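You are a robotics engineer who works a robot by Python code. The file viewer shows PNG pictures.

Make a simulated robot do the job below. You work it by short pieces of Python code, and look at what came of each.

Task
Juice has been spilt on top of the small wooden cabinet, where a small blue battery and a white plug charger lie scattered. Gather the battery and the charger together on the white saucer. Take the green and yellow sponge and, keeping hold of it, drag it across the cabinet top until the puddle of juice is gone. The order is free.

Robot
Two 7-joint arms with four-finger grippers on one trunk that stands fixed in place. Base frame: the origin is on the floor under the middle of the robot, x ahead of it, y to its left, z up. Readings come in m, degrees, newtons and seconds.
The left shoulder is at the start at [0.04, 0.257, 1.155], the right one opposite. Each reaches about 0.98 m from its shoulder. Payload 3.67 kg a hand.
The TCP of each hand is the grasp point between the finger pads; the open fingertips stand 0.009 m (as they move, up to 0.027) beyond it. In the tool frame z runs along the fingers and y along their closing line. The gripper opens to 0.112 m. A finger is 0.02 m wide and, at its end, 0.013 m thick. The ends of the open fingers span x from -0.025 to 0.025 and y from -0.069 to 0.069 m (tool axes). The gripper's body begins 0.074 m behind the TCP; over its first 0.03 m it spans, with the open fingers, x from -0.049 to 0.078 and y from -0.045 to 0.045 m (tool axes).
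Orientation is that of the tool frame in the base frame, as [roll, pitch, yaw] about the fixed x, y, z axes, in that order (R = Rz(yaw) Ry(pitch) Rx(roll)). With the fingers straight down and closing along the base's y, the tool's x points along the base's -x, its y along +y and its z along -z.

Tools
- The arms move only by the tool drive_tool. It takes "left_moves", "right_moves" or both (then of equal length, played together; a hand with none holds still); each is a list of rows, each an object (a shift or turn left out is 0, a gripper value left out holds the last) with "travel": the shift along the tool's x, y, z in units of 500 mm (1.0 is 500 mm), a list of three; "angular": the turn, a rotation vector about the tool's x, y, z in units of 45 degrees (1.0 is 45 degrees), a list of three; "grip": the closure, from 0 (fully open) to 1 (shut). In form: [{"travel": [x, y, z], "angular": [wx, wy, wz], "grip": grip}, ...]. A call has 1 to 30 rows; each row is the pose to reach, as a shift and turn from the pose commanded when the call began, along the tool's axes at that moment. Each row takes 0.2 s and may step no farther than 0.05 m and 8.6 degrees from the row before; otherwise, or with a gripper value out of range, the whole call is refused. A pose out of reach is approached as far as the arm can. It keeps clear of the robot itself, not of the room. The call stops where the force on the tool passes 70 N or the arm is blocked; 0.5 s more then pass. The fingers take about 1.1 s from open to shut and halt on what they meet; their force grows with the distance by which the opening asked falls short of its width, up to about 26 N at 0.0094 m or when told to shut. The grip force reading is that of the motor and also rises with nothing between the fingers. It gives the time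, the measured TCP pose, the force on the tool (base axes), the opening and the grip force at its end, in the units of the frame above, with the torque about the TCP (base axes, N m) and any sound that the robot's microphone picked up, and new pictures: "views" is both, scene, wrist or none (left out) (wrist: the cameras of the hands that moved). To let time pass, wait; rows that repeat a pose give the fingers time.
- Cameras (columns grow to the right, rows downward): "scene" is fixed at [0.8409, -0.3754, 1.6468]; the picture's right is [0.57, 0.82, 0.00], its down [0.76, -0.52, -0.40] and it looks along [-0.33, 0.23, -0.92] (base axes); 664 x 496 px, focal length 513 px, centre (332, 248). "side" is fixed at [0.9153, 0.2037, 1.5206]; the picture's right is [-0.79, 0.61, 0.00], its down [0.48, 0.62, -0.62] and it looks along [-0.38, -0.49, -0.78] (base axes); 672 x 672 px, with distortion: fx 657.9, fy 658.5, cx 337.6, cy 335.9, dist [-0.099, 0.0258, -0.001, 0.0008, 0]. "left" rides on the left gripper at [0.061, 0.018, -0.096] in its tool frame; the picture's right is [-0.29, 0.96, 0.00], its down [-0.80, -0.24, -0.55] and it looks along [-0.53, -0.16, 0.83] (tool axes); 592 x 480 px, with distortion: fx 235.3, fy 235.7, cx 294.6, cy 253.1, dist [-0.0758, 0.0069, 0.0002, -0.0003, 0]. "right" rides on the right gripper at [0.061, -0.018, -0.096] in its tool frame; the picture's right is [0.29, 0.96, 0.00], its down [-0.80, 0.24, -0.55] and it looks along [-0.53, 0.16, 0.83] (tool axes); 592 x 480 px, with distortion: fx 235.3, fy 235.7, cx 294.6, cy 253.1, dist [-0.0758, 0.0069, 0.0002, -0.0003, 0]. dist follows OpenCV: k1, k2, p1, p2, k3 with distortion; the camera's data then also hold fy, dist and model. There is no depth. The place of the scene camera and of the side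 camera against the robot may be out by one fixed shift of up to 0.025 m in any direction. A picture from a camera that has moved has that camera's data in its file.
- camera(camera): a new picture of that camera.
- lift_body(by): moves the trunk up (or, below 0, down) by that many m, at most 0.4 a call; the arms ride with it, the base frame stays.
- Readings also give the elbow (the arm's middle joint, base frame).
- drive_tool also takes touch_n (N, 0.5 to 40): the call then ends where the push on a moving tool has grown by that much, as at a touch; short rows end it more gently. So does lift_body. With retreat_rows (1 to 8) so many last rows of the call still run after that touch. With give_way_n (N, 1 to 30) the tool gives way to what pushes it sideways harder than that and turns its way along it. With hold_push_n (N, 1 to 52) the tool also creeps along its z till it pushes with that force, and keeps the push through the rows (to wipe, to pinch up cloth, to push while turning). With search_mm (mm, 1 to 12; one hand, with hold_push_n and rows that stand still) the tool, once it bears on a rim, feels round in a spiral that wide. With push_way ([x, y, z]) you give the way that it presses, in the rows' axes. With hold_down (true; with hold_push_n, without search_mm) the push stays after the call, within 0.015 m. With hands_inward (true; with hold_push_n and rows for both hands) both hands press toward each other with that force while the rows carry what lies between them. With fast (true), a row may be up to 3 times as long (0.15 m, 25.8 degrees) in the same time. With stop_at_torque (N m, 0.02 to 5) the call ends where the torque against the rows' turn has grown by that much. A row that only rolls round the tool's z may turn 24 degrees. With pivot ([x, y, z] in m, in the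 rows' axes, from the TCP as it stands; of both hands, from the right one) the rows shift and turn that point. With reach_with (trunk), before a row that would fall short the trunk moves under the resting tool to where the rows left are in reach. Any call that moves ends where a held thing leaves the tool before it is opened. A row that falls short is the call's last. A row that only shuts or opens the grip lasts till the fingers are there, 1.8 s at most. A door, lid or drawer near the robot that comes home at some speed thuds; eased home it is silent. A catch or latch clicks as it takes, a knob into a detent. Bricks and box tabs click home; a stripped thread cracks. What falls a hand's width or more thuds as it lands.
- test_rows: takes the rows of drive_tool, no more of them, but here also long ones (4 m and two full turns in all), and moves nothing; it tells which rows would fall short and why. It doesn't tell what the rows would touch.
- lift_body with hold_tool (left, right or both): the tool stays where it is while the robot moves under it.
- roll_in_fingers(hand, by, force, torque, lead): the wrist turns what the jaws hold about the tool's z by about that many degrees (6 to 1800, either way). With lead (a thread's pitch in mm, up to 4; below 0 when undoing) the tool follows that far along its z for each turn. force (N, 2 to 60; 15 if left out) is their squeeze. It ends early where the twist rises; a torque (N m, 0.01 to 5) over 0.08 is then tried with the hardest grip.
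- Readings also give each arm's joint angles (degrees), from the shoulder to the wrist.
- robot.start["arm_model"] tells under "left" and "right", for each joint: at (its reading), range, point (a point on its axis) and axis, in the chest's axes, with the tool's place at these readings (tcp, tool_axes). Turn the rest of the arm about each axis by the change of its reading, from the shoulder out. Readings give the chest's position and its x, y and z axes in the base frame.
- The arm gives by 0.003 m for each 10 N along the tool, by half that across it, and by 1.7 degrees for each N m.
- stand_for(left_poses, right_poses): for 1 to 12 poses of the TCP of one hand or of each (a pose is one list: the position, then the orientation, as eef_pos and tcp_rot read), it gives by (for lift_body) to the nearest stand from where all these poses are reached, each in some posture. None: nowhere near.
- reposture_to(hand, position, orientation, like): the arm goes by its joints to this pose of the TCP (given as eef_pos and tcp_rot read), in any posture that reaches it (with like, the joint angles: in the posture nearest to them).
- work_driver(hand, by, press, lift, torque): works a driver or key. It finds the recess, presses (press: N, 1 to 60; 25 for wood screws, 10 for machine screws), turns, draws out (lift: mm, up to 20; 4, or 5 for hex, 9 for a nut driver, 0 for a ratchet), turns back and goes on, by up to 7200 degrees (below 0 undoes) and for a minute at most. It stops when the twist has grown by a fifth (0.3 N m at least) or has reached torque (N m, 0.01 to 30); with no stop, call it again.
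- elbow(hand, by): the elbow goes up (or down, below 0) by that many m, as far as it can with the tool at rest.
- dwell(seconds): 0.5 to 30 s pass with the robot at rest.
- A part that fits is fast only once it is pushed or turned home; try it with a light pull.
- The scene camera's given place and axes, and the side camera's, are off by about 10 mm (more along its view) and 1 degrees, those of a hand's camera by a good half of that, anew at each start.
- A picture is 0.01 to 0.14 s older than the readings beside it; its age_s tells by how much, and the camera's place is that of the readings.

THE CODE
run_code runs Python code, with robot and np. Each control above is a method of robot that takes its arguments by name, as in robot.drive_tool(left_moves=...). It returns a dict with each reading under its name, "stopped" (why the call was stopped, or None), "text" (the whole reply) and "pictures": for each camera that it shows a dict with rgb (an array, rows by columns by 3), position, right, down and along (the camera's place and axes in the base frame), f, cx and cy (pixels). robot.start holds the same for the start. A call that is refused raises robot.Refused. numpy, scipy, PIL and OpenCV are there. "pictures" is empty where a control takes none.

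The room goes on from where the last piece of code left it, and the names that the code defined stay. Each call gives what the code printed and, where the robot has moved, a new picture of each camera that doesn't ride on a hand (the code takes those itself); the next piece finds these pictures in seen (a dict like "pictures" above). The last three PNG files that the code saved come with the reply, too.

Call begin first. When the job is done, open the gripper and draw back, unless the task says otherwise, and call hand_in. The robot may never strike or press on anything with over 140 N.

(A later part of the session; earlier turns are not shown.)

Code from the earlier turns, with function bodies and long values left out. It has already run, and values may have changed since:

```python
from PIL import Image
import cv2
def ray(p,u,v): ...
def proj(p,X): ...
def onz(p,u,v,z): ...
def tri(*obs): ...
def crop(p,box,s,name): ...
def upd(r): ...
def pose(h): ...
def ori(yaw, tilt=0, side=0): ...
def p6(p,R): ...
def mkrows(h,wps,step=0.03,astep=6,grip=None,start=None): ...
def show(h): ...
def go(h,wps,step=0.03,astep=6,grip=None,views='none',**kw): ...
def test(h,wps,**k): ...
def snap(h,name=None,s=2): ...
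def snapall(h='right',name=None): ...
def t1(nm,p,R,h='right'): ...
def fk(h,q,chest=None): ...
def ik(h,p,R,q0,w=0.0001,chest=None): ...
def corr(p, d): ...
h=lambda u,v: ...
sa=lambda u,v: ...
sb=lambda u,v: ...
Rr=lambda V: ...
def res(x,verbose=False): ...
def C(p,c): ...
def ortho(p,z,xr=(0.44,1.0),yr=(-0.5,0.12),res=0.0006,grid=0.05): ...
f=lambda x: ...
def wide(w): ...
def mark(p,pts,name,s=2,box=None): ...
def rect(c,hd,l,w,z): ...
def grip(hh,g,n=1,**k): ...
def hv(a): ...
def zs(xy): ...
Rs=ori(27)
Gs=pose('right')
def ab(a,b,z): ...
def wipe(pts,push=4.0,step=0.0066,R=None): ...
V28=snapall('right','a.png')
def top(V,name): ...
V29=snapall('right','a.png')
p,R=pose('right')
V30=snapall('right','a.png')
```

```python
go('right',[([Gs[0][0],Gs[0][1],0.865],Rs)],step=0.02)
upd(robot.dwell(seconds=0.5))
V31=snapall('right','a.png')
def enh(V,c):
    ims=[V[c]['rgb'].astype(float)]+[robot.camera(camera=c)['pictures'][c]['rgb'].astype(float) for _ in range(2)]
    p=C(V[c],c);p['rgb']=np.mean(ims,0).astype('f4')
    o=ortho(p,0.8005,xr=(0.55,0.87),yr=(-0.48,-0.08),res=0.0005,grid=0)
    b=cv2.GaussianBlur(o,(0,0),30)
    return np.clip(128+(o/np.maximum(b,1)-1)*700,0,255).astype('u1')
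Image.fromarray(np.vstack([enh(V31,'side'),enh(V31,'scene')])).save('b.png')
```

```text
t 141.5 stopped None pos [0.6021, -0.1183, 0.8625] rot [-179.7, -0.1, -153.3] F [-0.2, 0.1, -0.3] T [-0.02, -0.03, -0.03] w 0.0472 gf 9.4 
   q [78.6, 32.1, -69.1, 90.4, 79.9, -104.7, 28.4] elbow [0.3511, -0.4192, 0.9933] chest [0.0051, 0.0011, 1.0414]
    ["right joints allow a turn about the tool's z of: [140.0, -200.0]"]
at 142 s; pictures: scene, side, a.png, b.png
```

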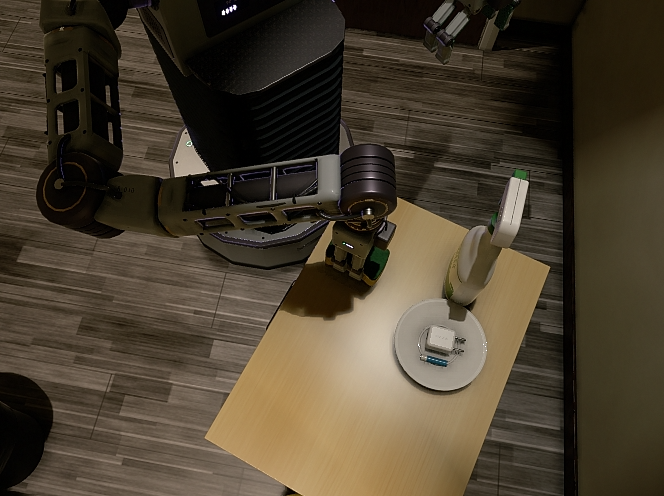

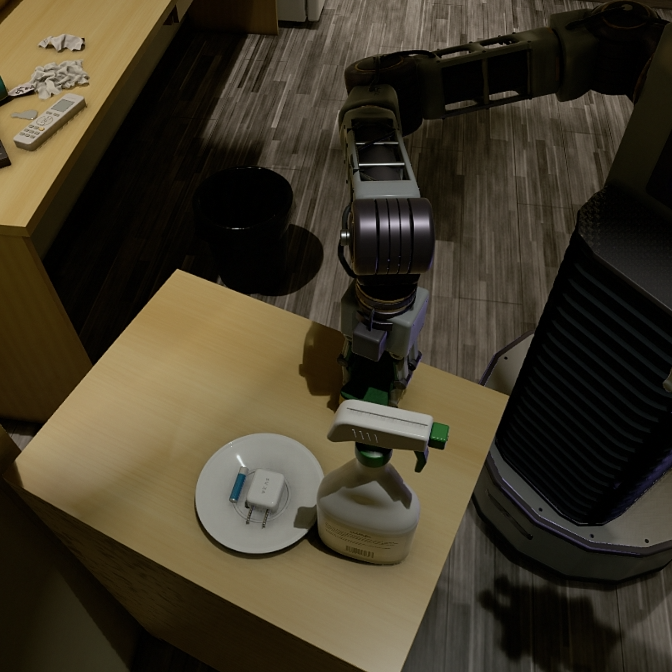

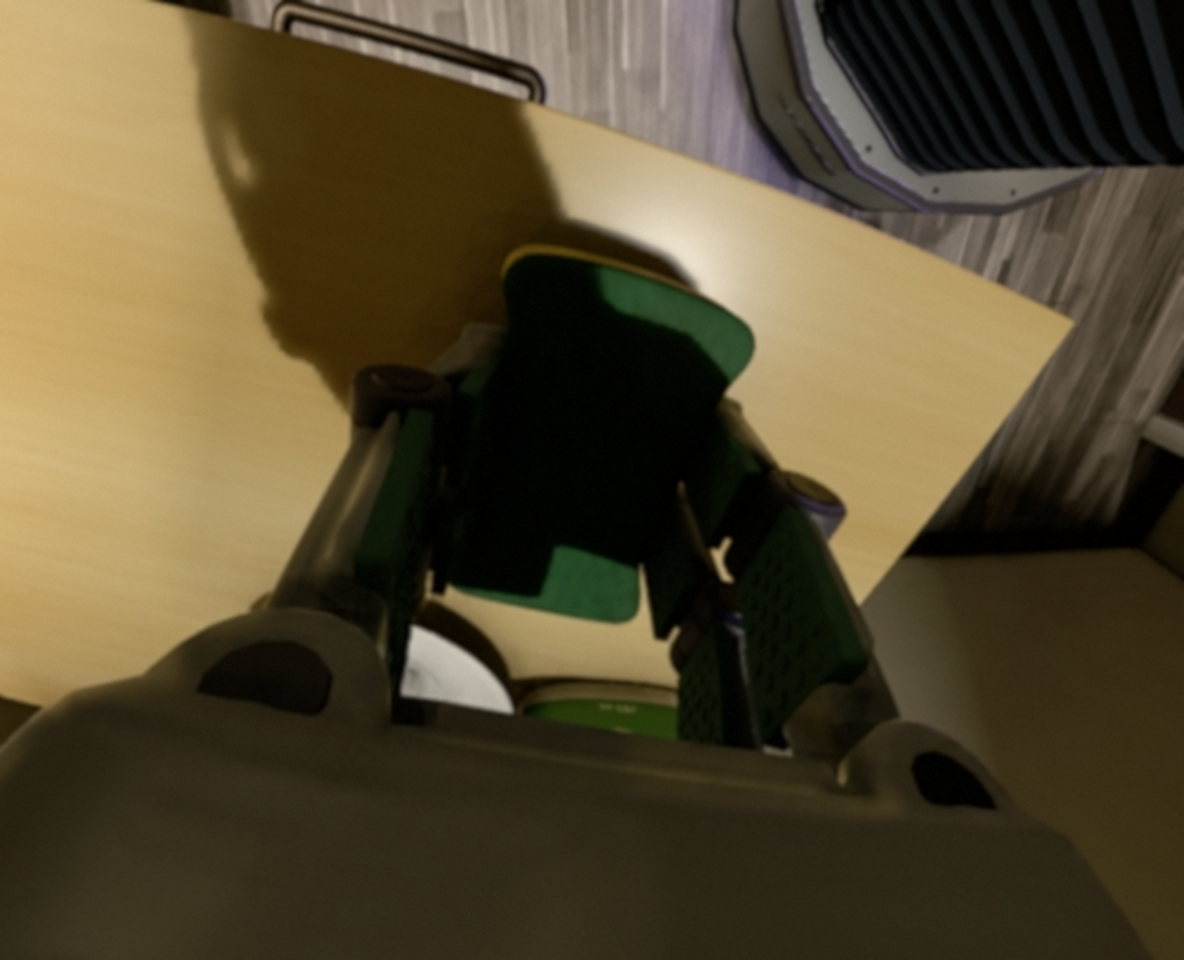

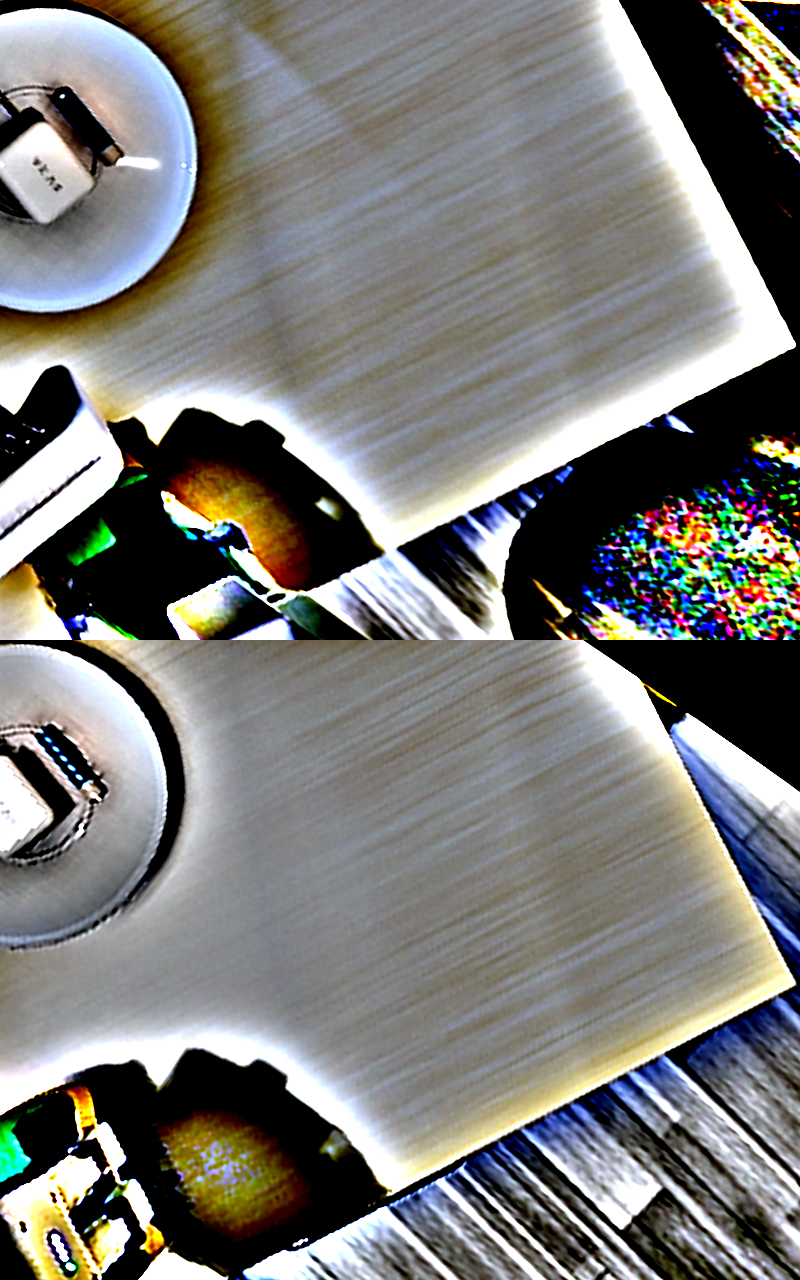

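```python
go('right',[([Gs[0][0],Gs[0][1],0.846],Rs)],step=0.008)
go('right',[([Gs[0][0],Gs[0][1],0.833],Rs)],step=0.0012,touch_n=2.0)
r=upd(robot.drive_tool(right_moves=[{'grip':wide(w)} for w in(0.055,0.065,0.08,0.095)],views='none'));show('right')
p,R=pose('right')
go('right',[(p+[0,0,0.07],Rs)],step=0.015)
V32=snapall('right','a.png')
w=[([0.56,-0.22,0.96],ori(15,8)),([0.50,-0.42,1.02],ori(0,15))]
test('right',w)
go('right',w,step=0.025,grip=0.0)
upd(robot.dwell(seconds=2.0))
V33=snapall('right')
def enh2(V,c):
    p=C(V[c],c);p['rgb']=p['rgb'].astype('f4')
    o=ortho(p,0.8005,xr=(0.48,0.90),yr=(-0.48,0.02),res=0.0006,grid=0)
    b=cv2.GaussianBlur(o,(0,0),15)
    return np.vstack([np.clip(o,0,255),np.clip(128+(o/np.maximum(b,1)-1)*600,0,255)]).astype('u1')
Image.fromarray(enh2(V33,'scene')).save('b.png')
```

```text
t 143.0 stopped None pos [0.6022, -0.118, 0.8457] rot [-179.8, 0.4, -152.8] F [-0.5, 1.0, -0.4] T [-0.01, 0.0, 0.01] w 0.0472 gf 9.3 
   q [77.2, 32.7, -69.6, 91.0, 78.5, -103.0, 27.8] elbow [0.3495, -0.4209, 0.9843] chest [0.0051, 0.001, 1.0414]
    ["right joints allow a turn about the tool's z of: [150.0, -200.0]"]
t 145.6 stopped stopped in row 11 (right hand): the force on the tool changed by as much as was asked; the commanded pose now lies on the row's line, as far along as the tool got pos [0.6032, -0.1198, 0.8377] rot [179.8, 0.2, -152.7] F [-0.2, 0.3, 1.0] T [0.04, 0.04, -0.01] w 0.0472 gf 9.2 
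   q [76.4, 32.8, -69.6, 90.8, 78.4, -102.5, 27.4] elbow [0.3469, -0.4205, 0.9824] chest [0.005, 0.001, 1.0414]
    ["right joints allow a turn about the tool's z of: [150.0, -200.0]", "stopped in row 11 (right hand): the force on the tool changed by as much as was asked; the commanded pose now lies on the row's line, as far along as the tool got"]
t 147.7 stopped None pos [0.6028, -0.1202, 0.8377] rot [179.9, -0.2, -152.7] F [-0.5, 0.4, 0.2] T [0.01, 0.01, 0.02] w 0.0947 gf 0.0 
   q [76.5, 32.7, -69.7, 90.7, 78.5, -102.8, 27.4] elbow [0.3469, -0.4205, 0.9824] chest [0.005, 0.0009, 1.0414]
t 149.3 stopped None pos [0.6021, -0.1188, 0.9065] rot [179.9, -0.2, -153.1] F [0.1, 0.1, -0.3] T [0.02, 0.02, 0.01] w 0.0947 gf 0.0 
   q [85.8, 32.8, -73.1, 89.3, 86.2, -104.5, 28.7] elbow [0.3485, -0.4183, 1.0343] chest [0.0054, 0.0015, 1.0479]
    ["right joints allow a turn about the tool's z of: [140.0, -200.0]"]
every row is in reach
t 153.2 stopped None pos [0.5004, -0.4191, 1.0204] rot [-180.0, 15.4, 180.0] F [-0.7, -0.5, -1.0] T [-0.01, 0.04, 0.02] w 0.1115 gf 0.1 
   q [84.5, 80.5, -56.9, 113.5, 91.7, -102.7, 32.3] elbow [0.1276, -0.5976, 1.057] chest [0.0042, 0.0005, 1.048]
    ["right joints allow a turn about the tool's z of: [140.0, -200.0]"]
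at 155 s; pictures: scene, side, a.png, b.png
```

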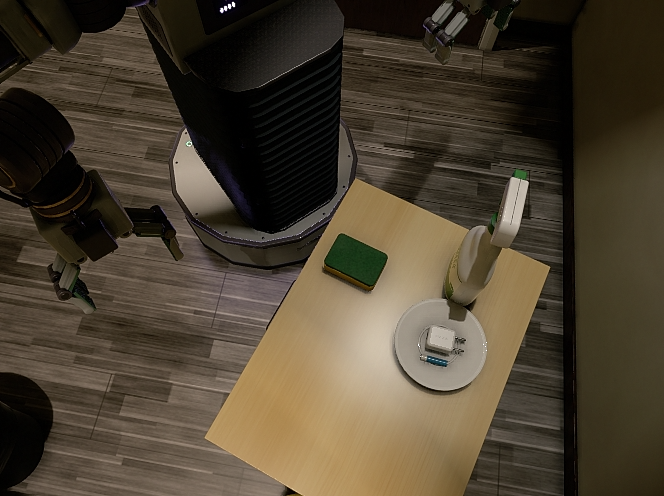

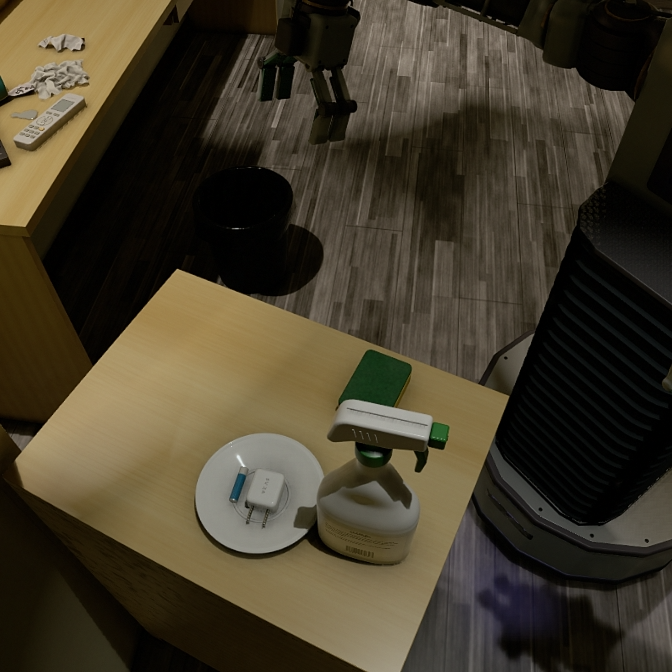

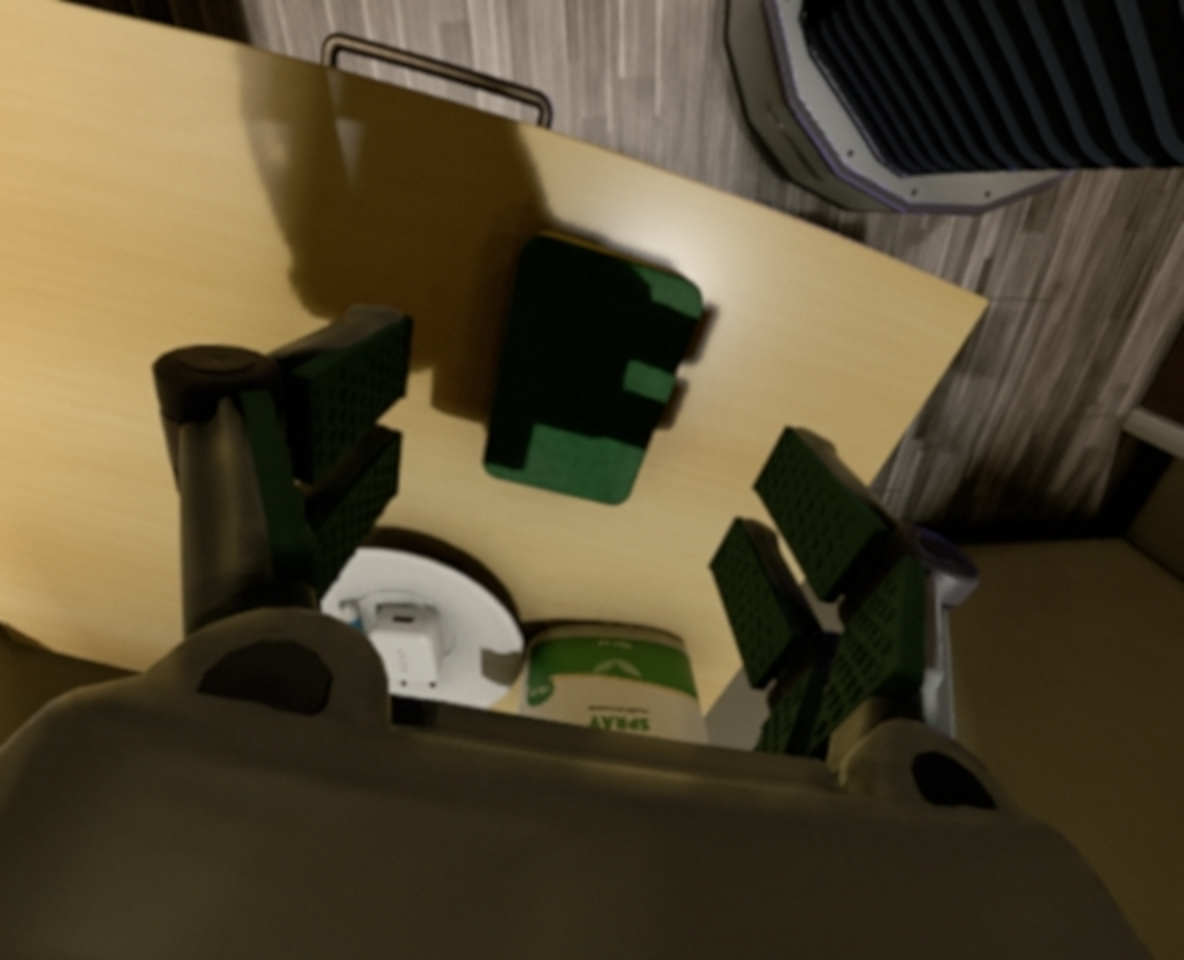

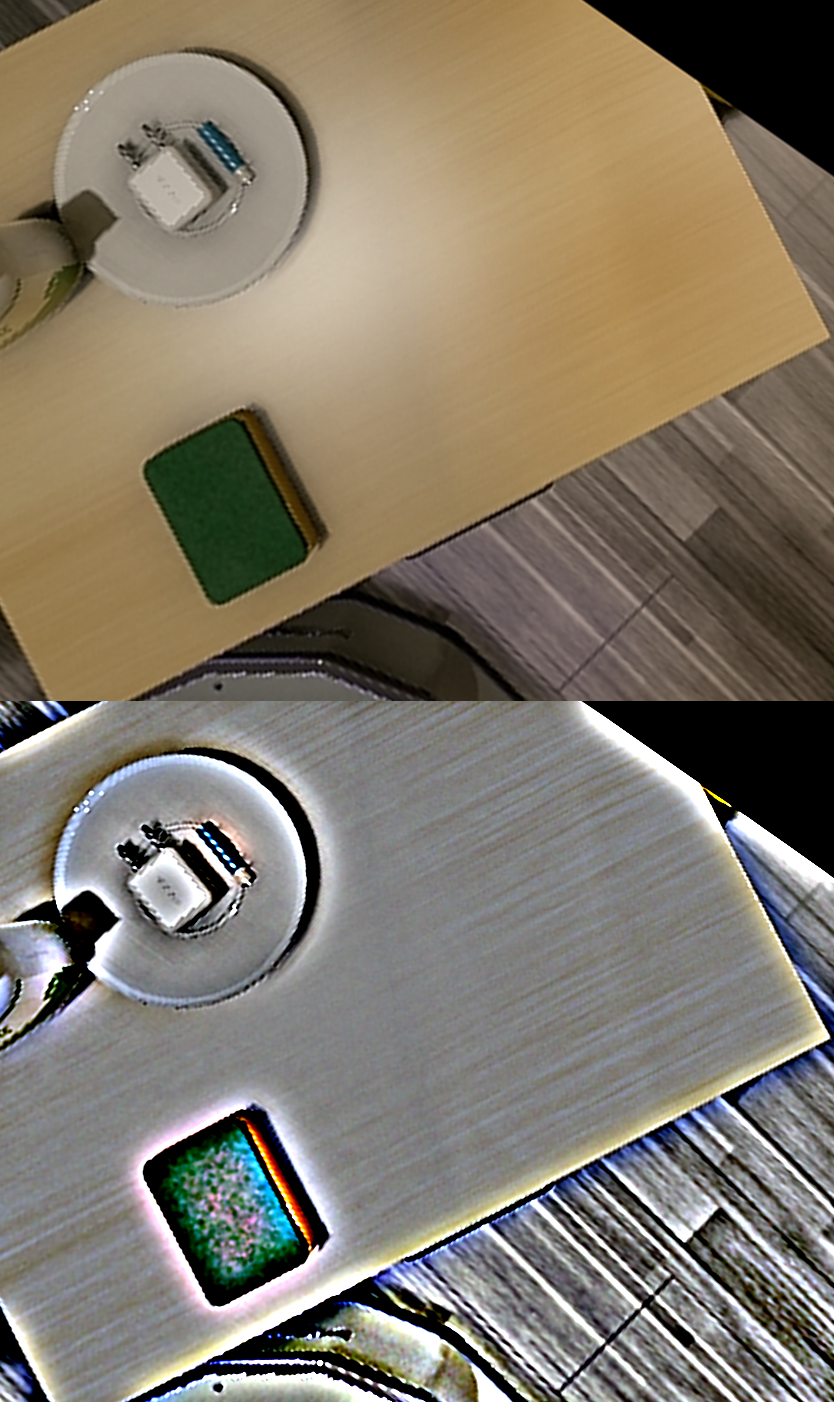

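Request:
hand_in()

```text
Handed in.
```

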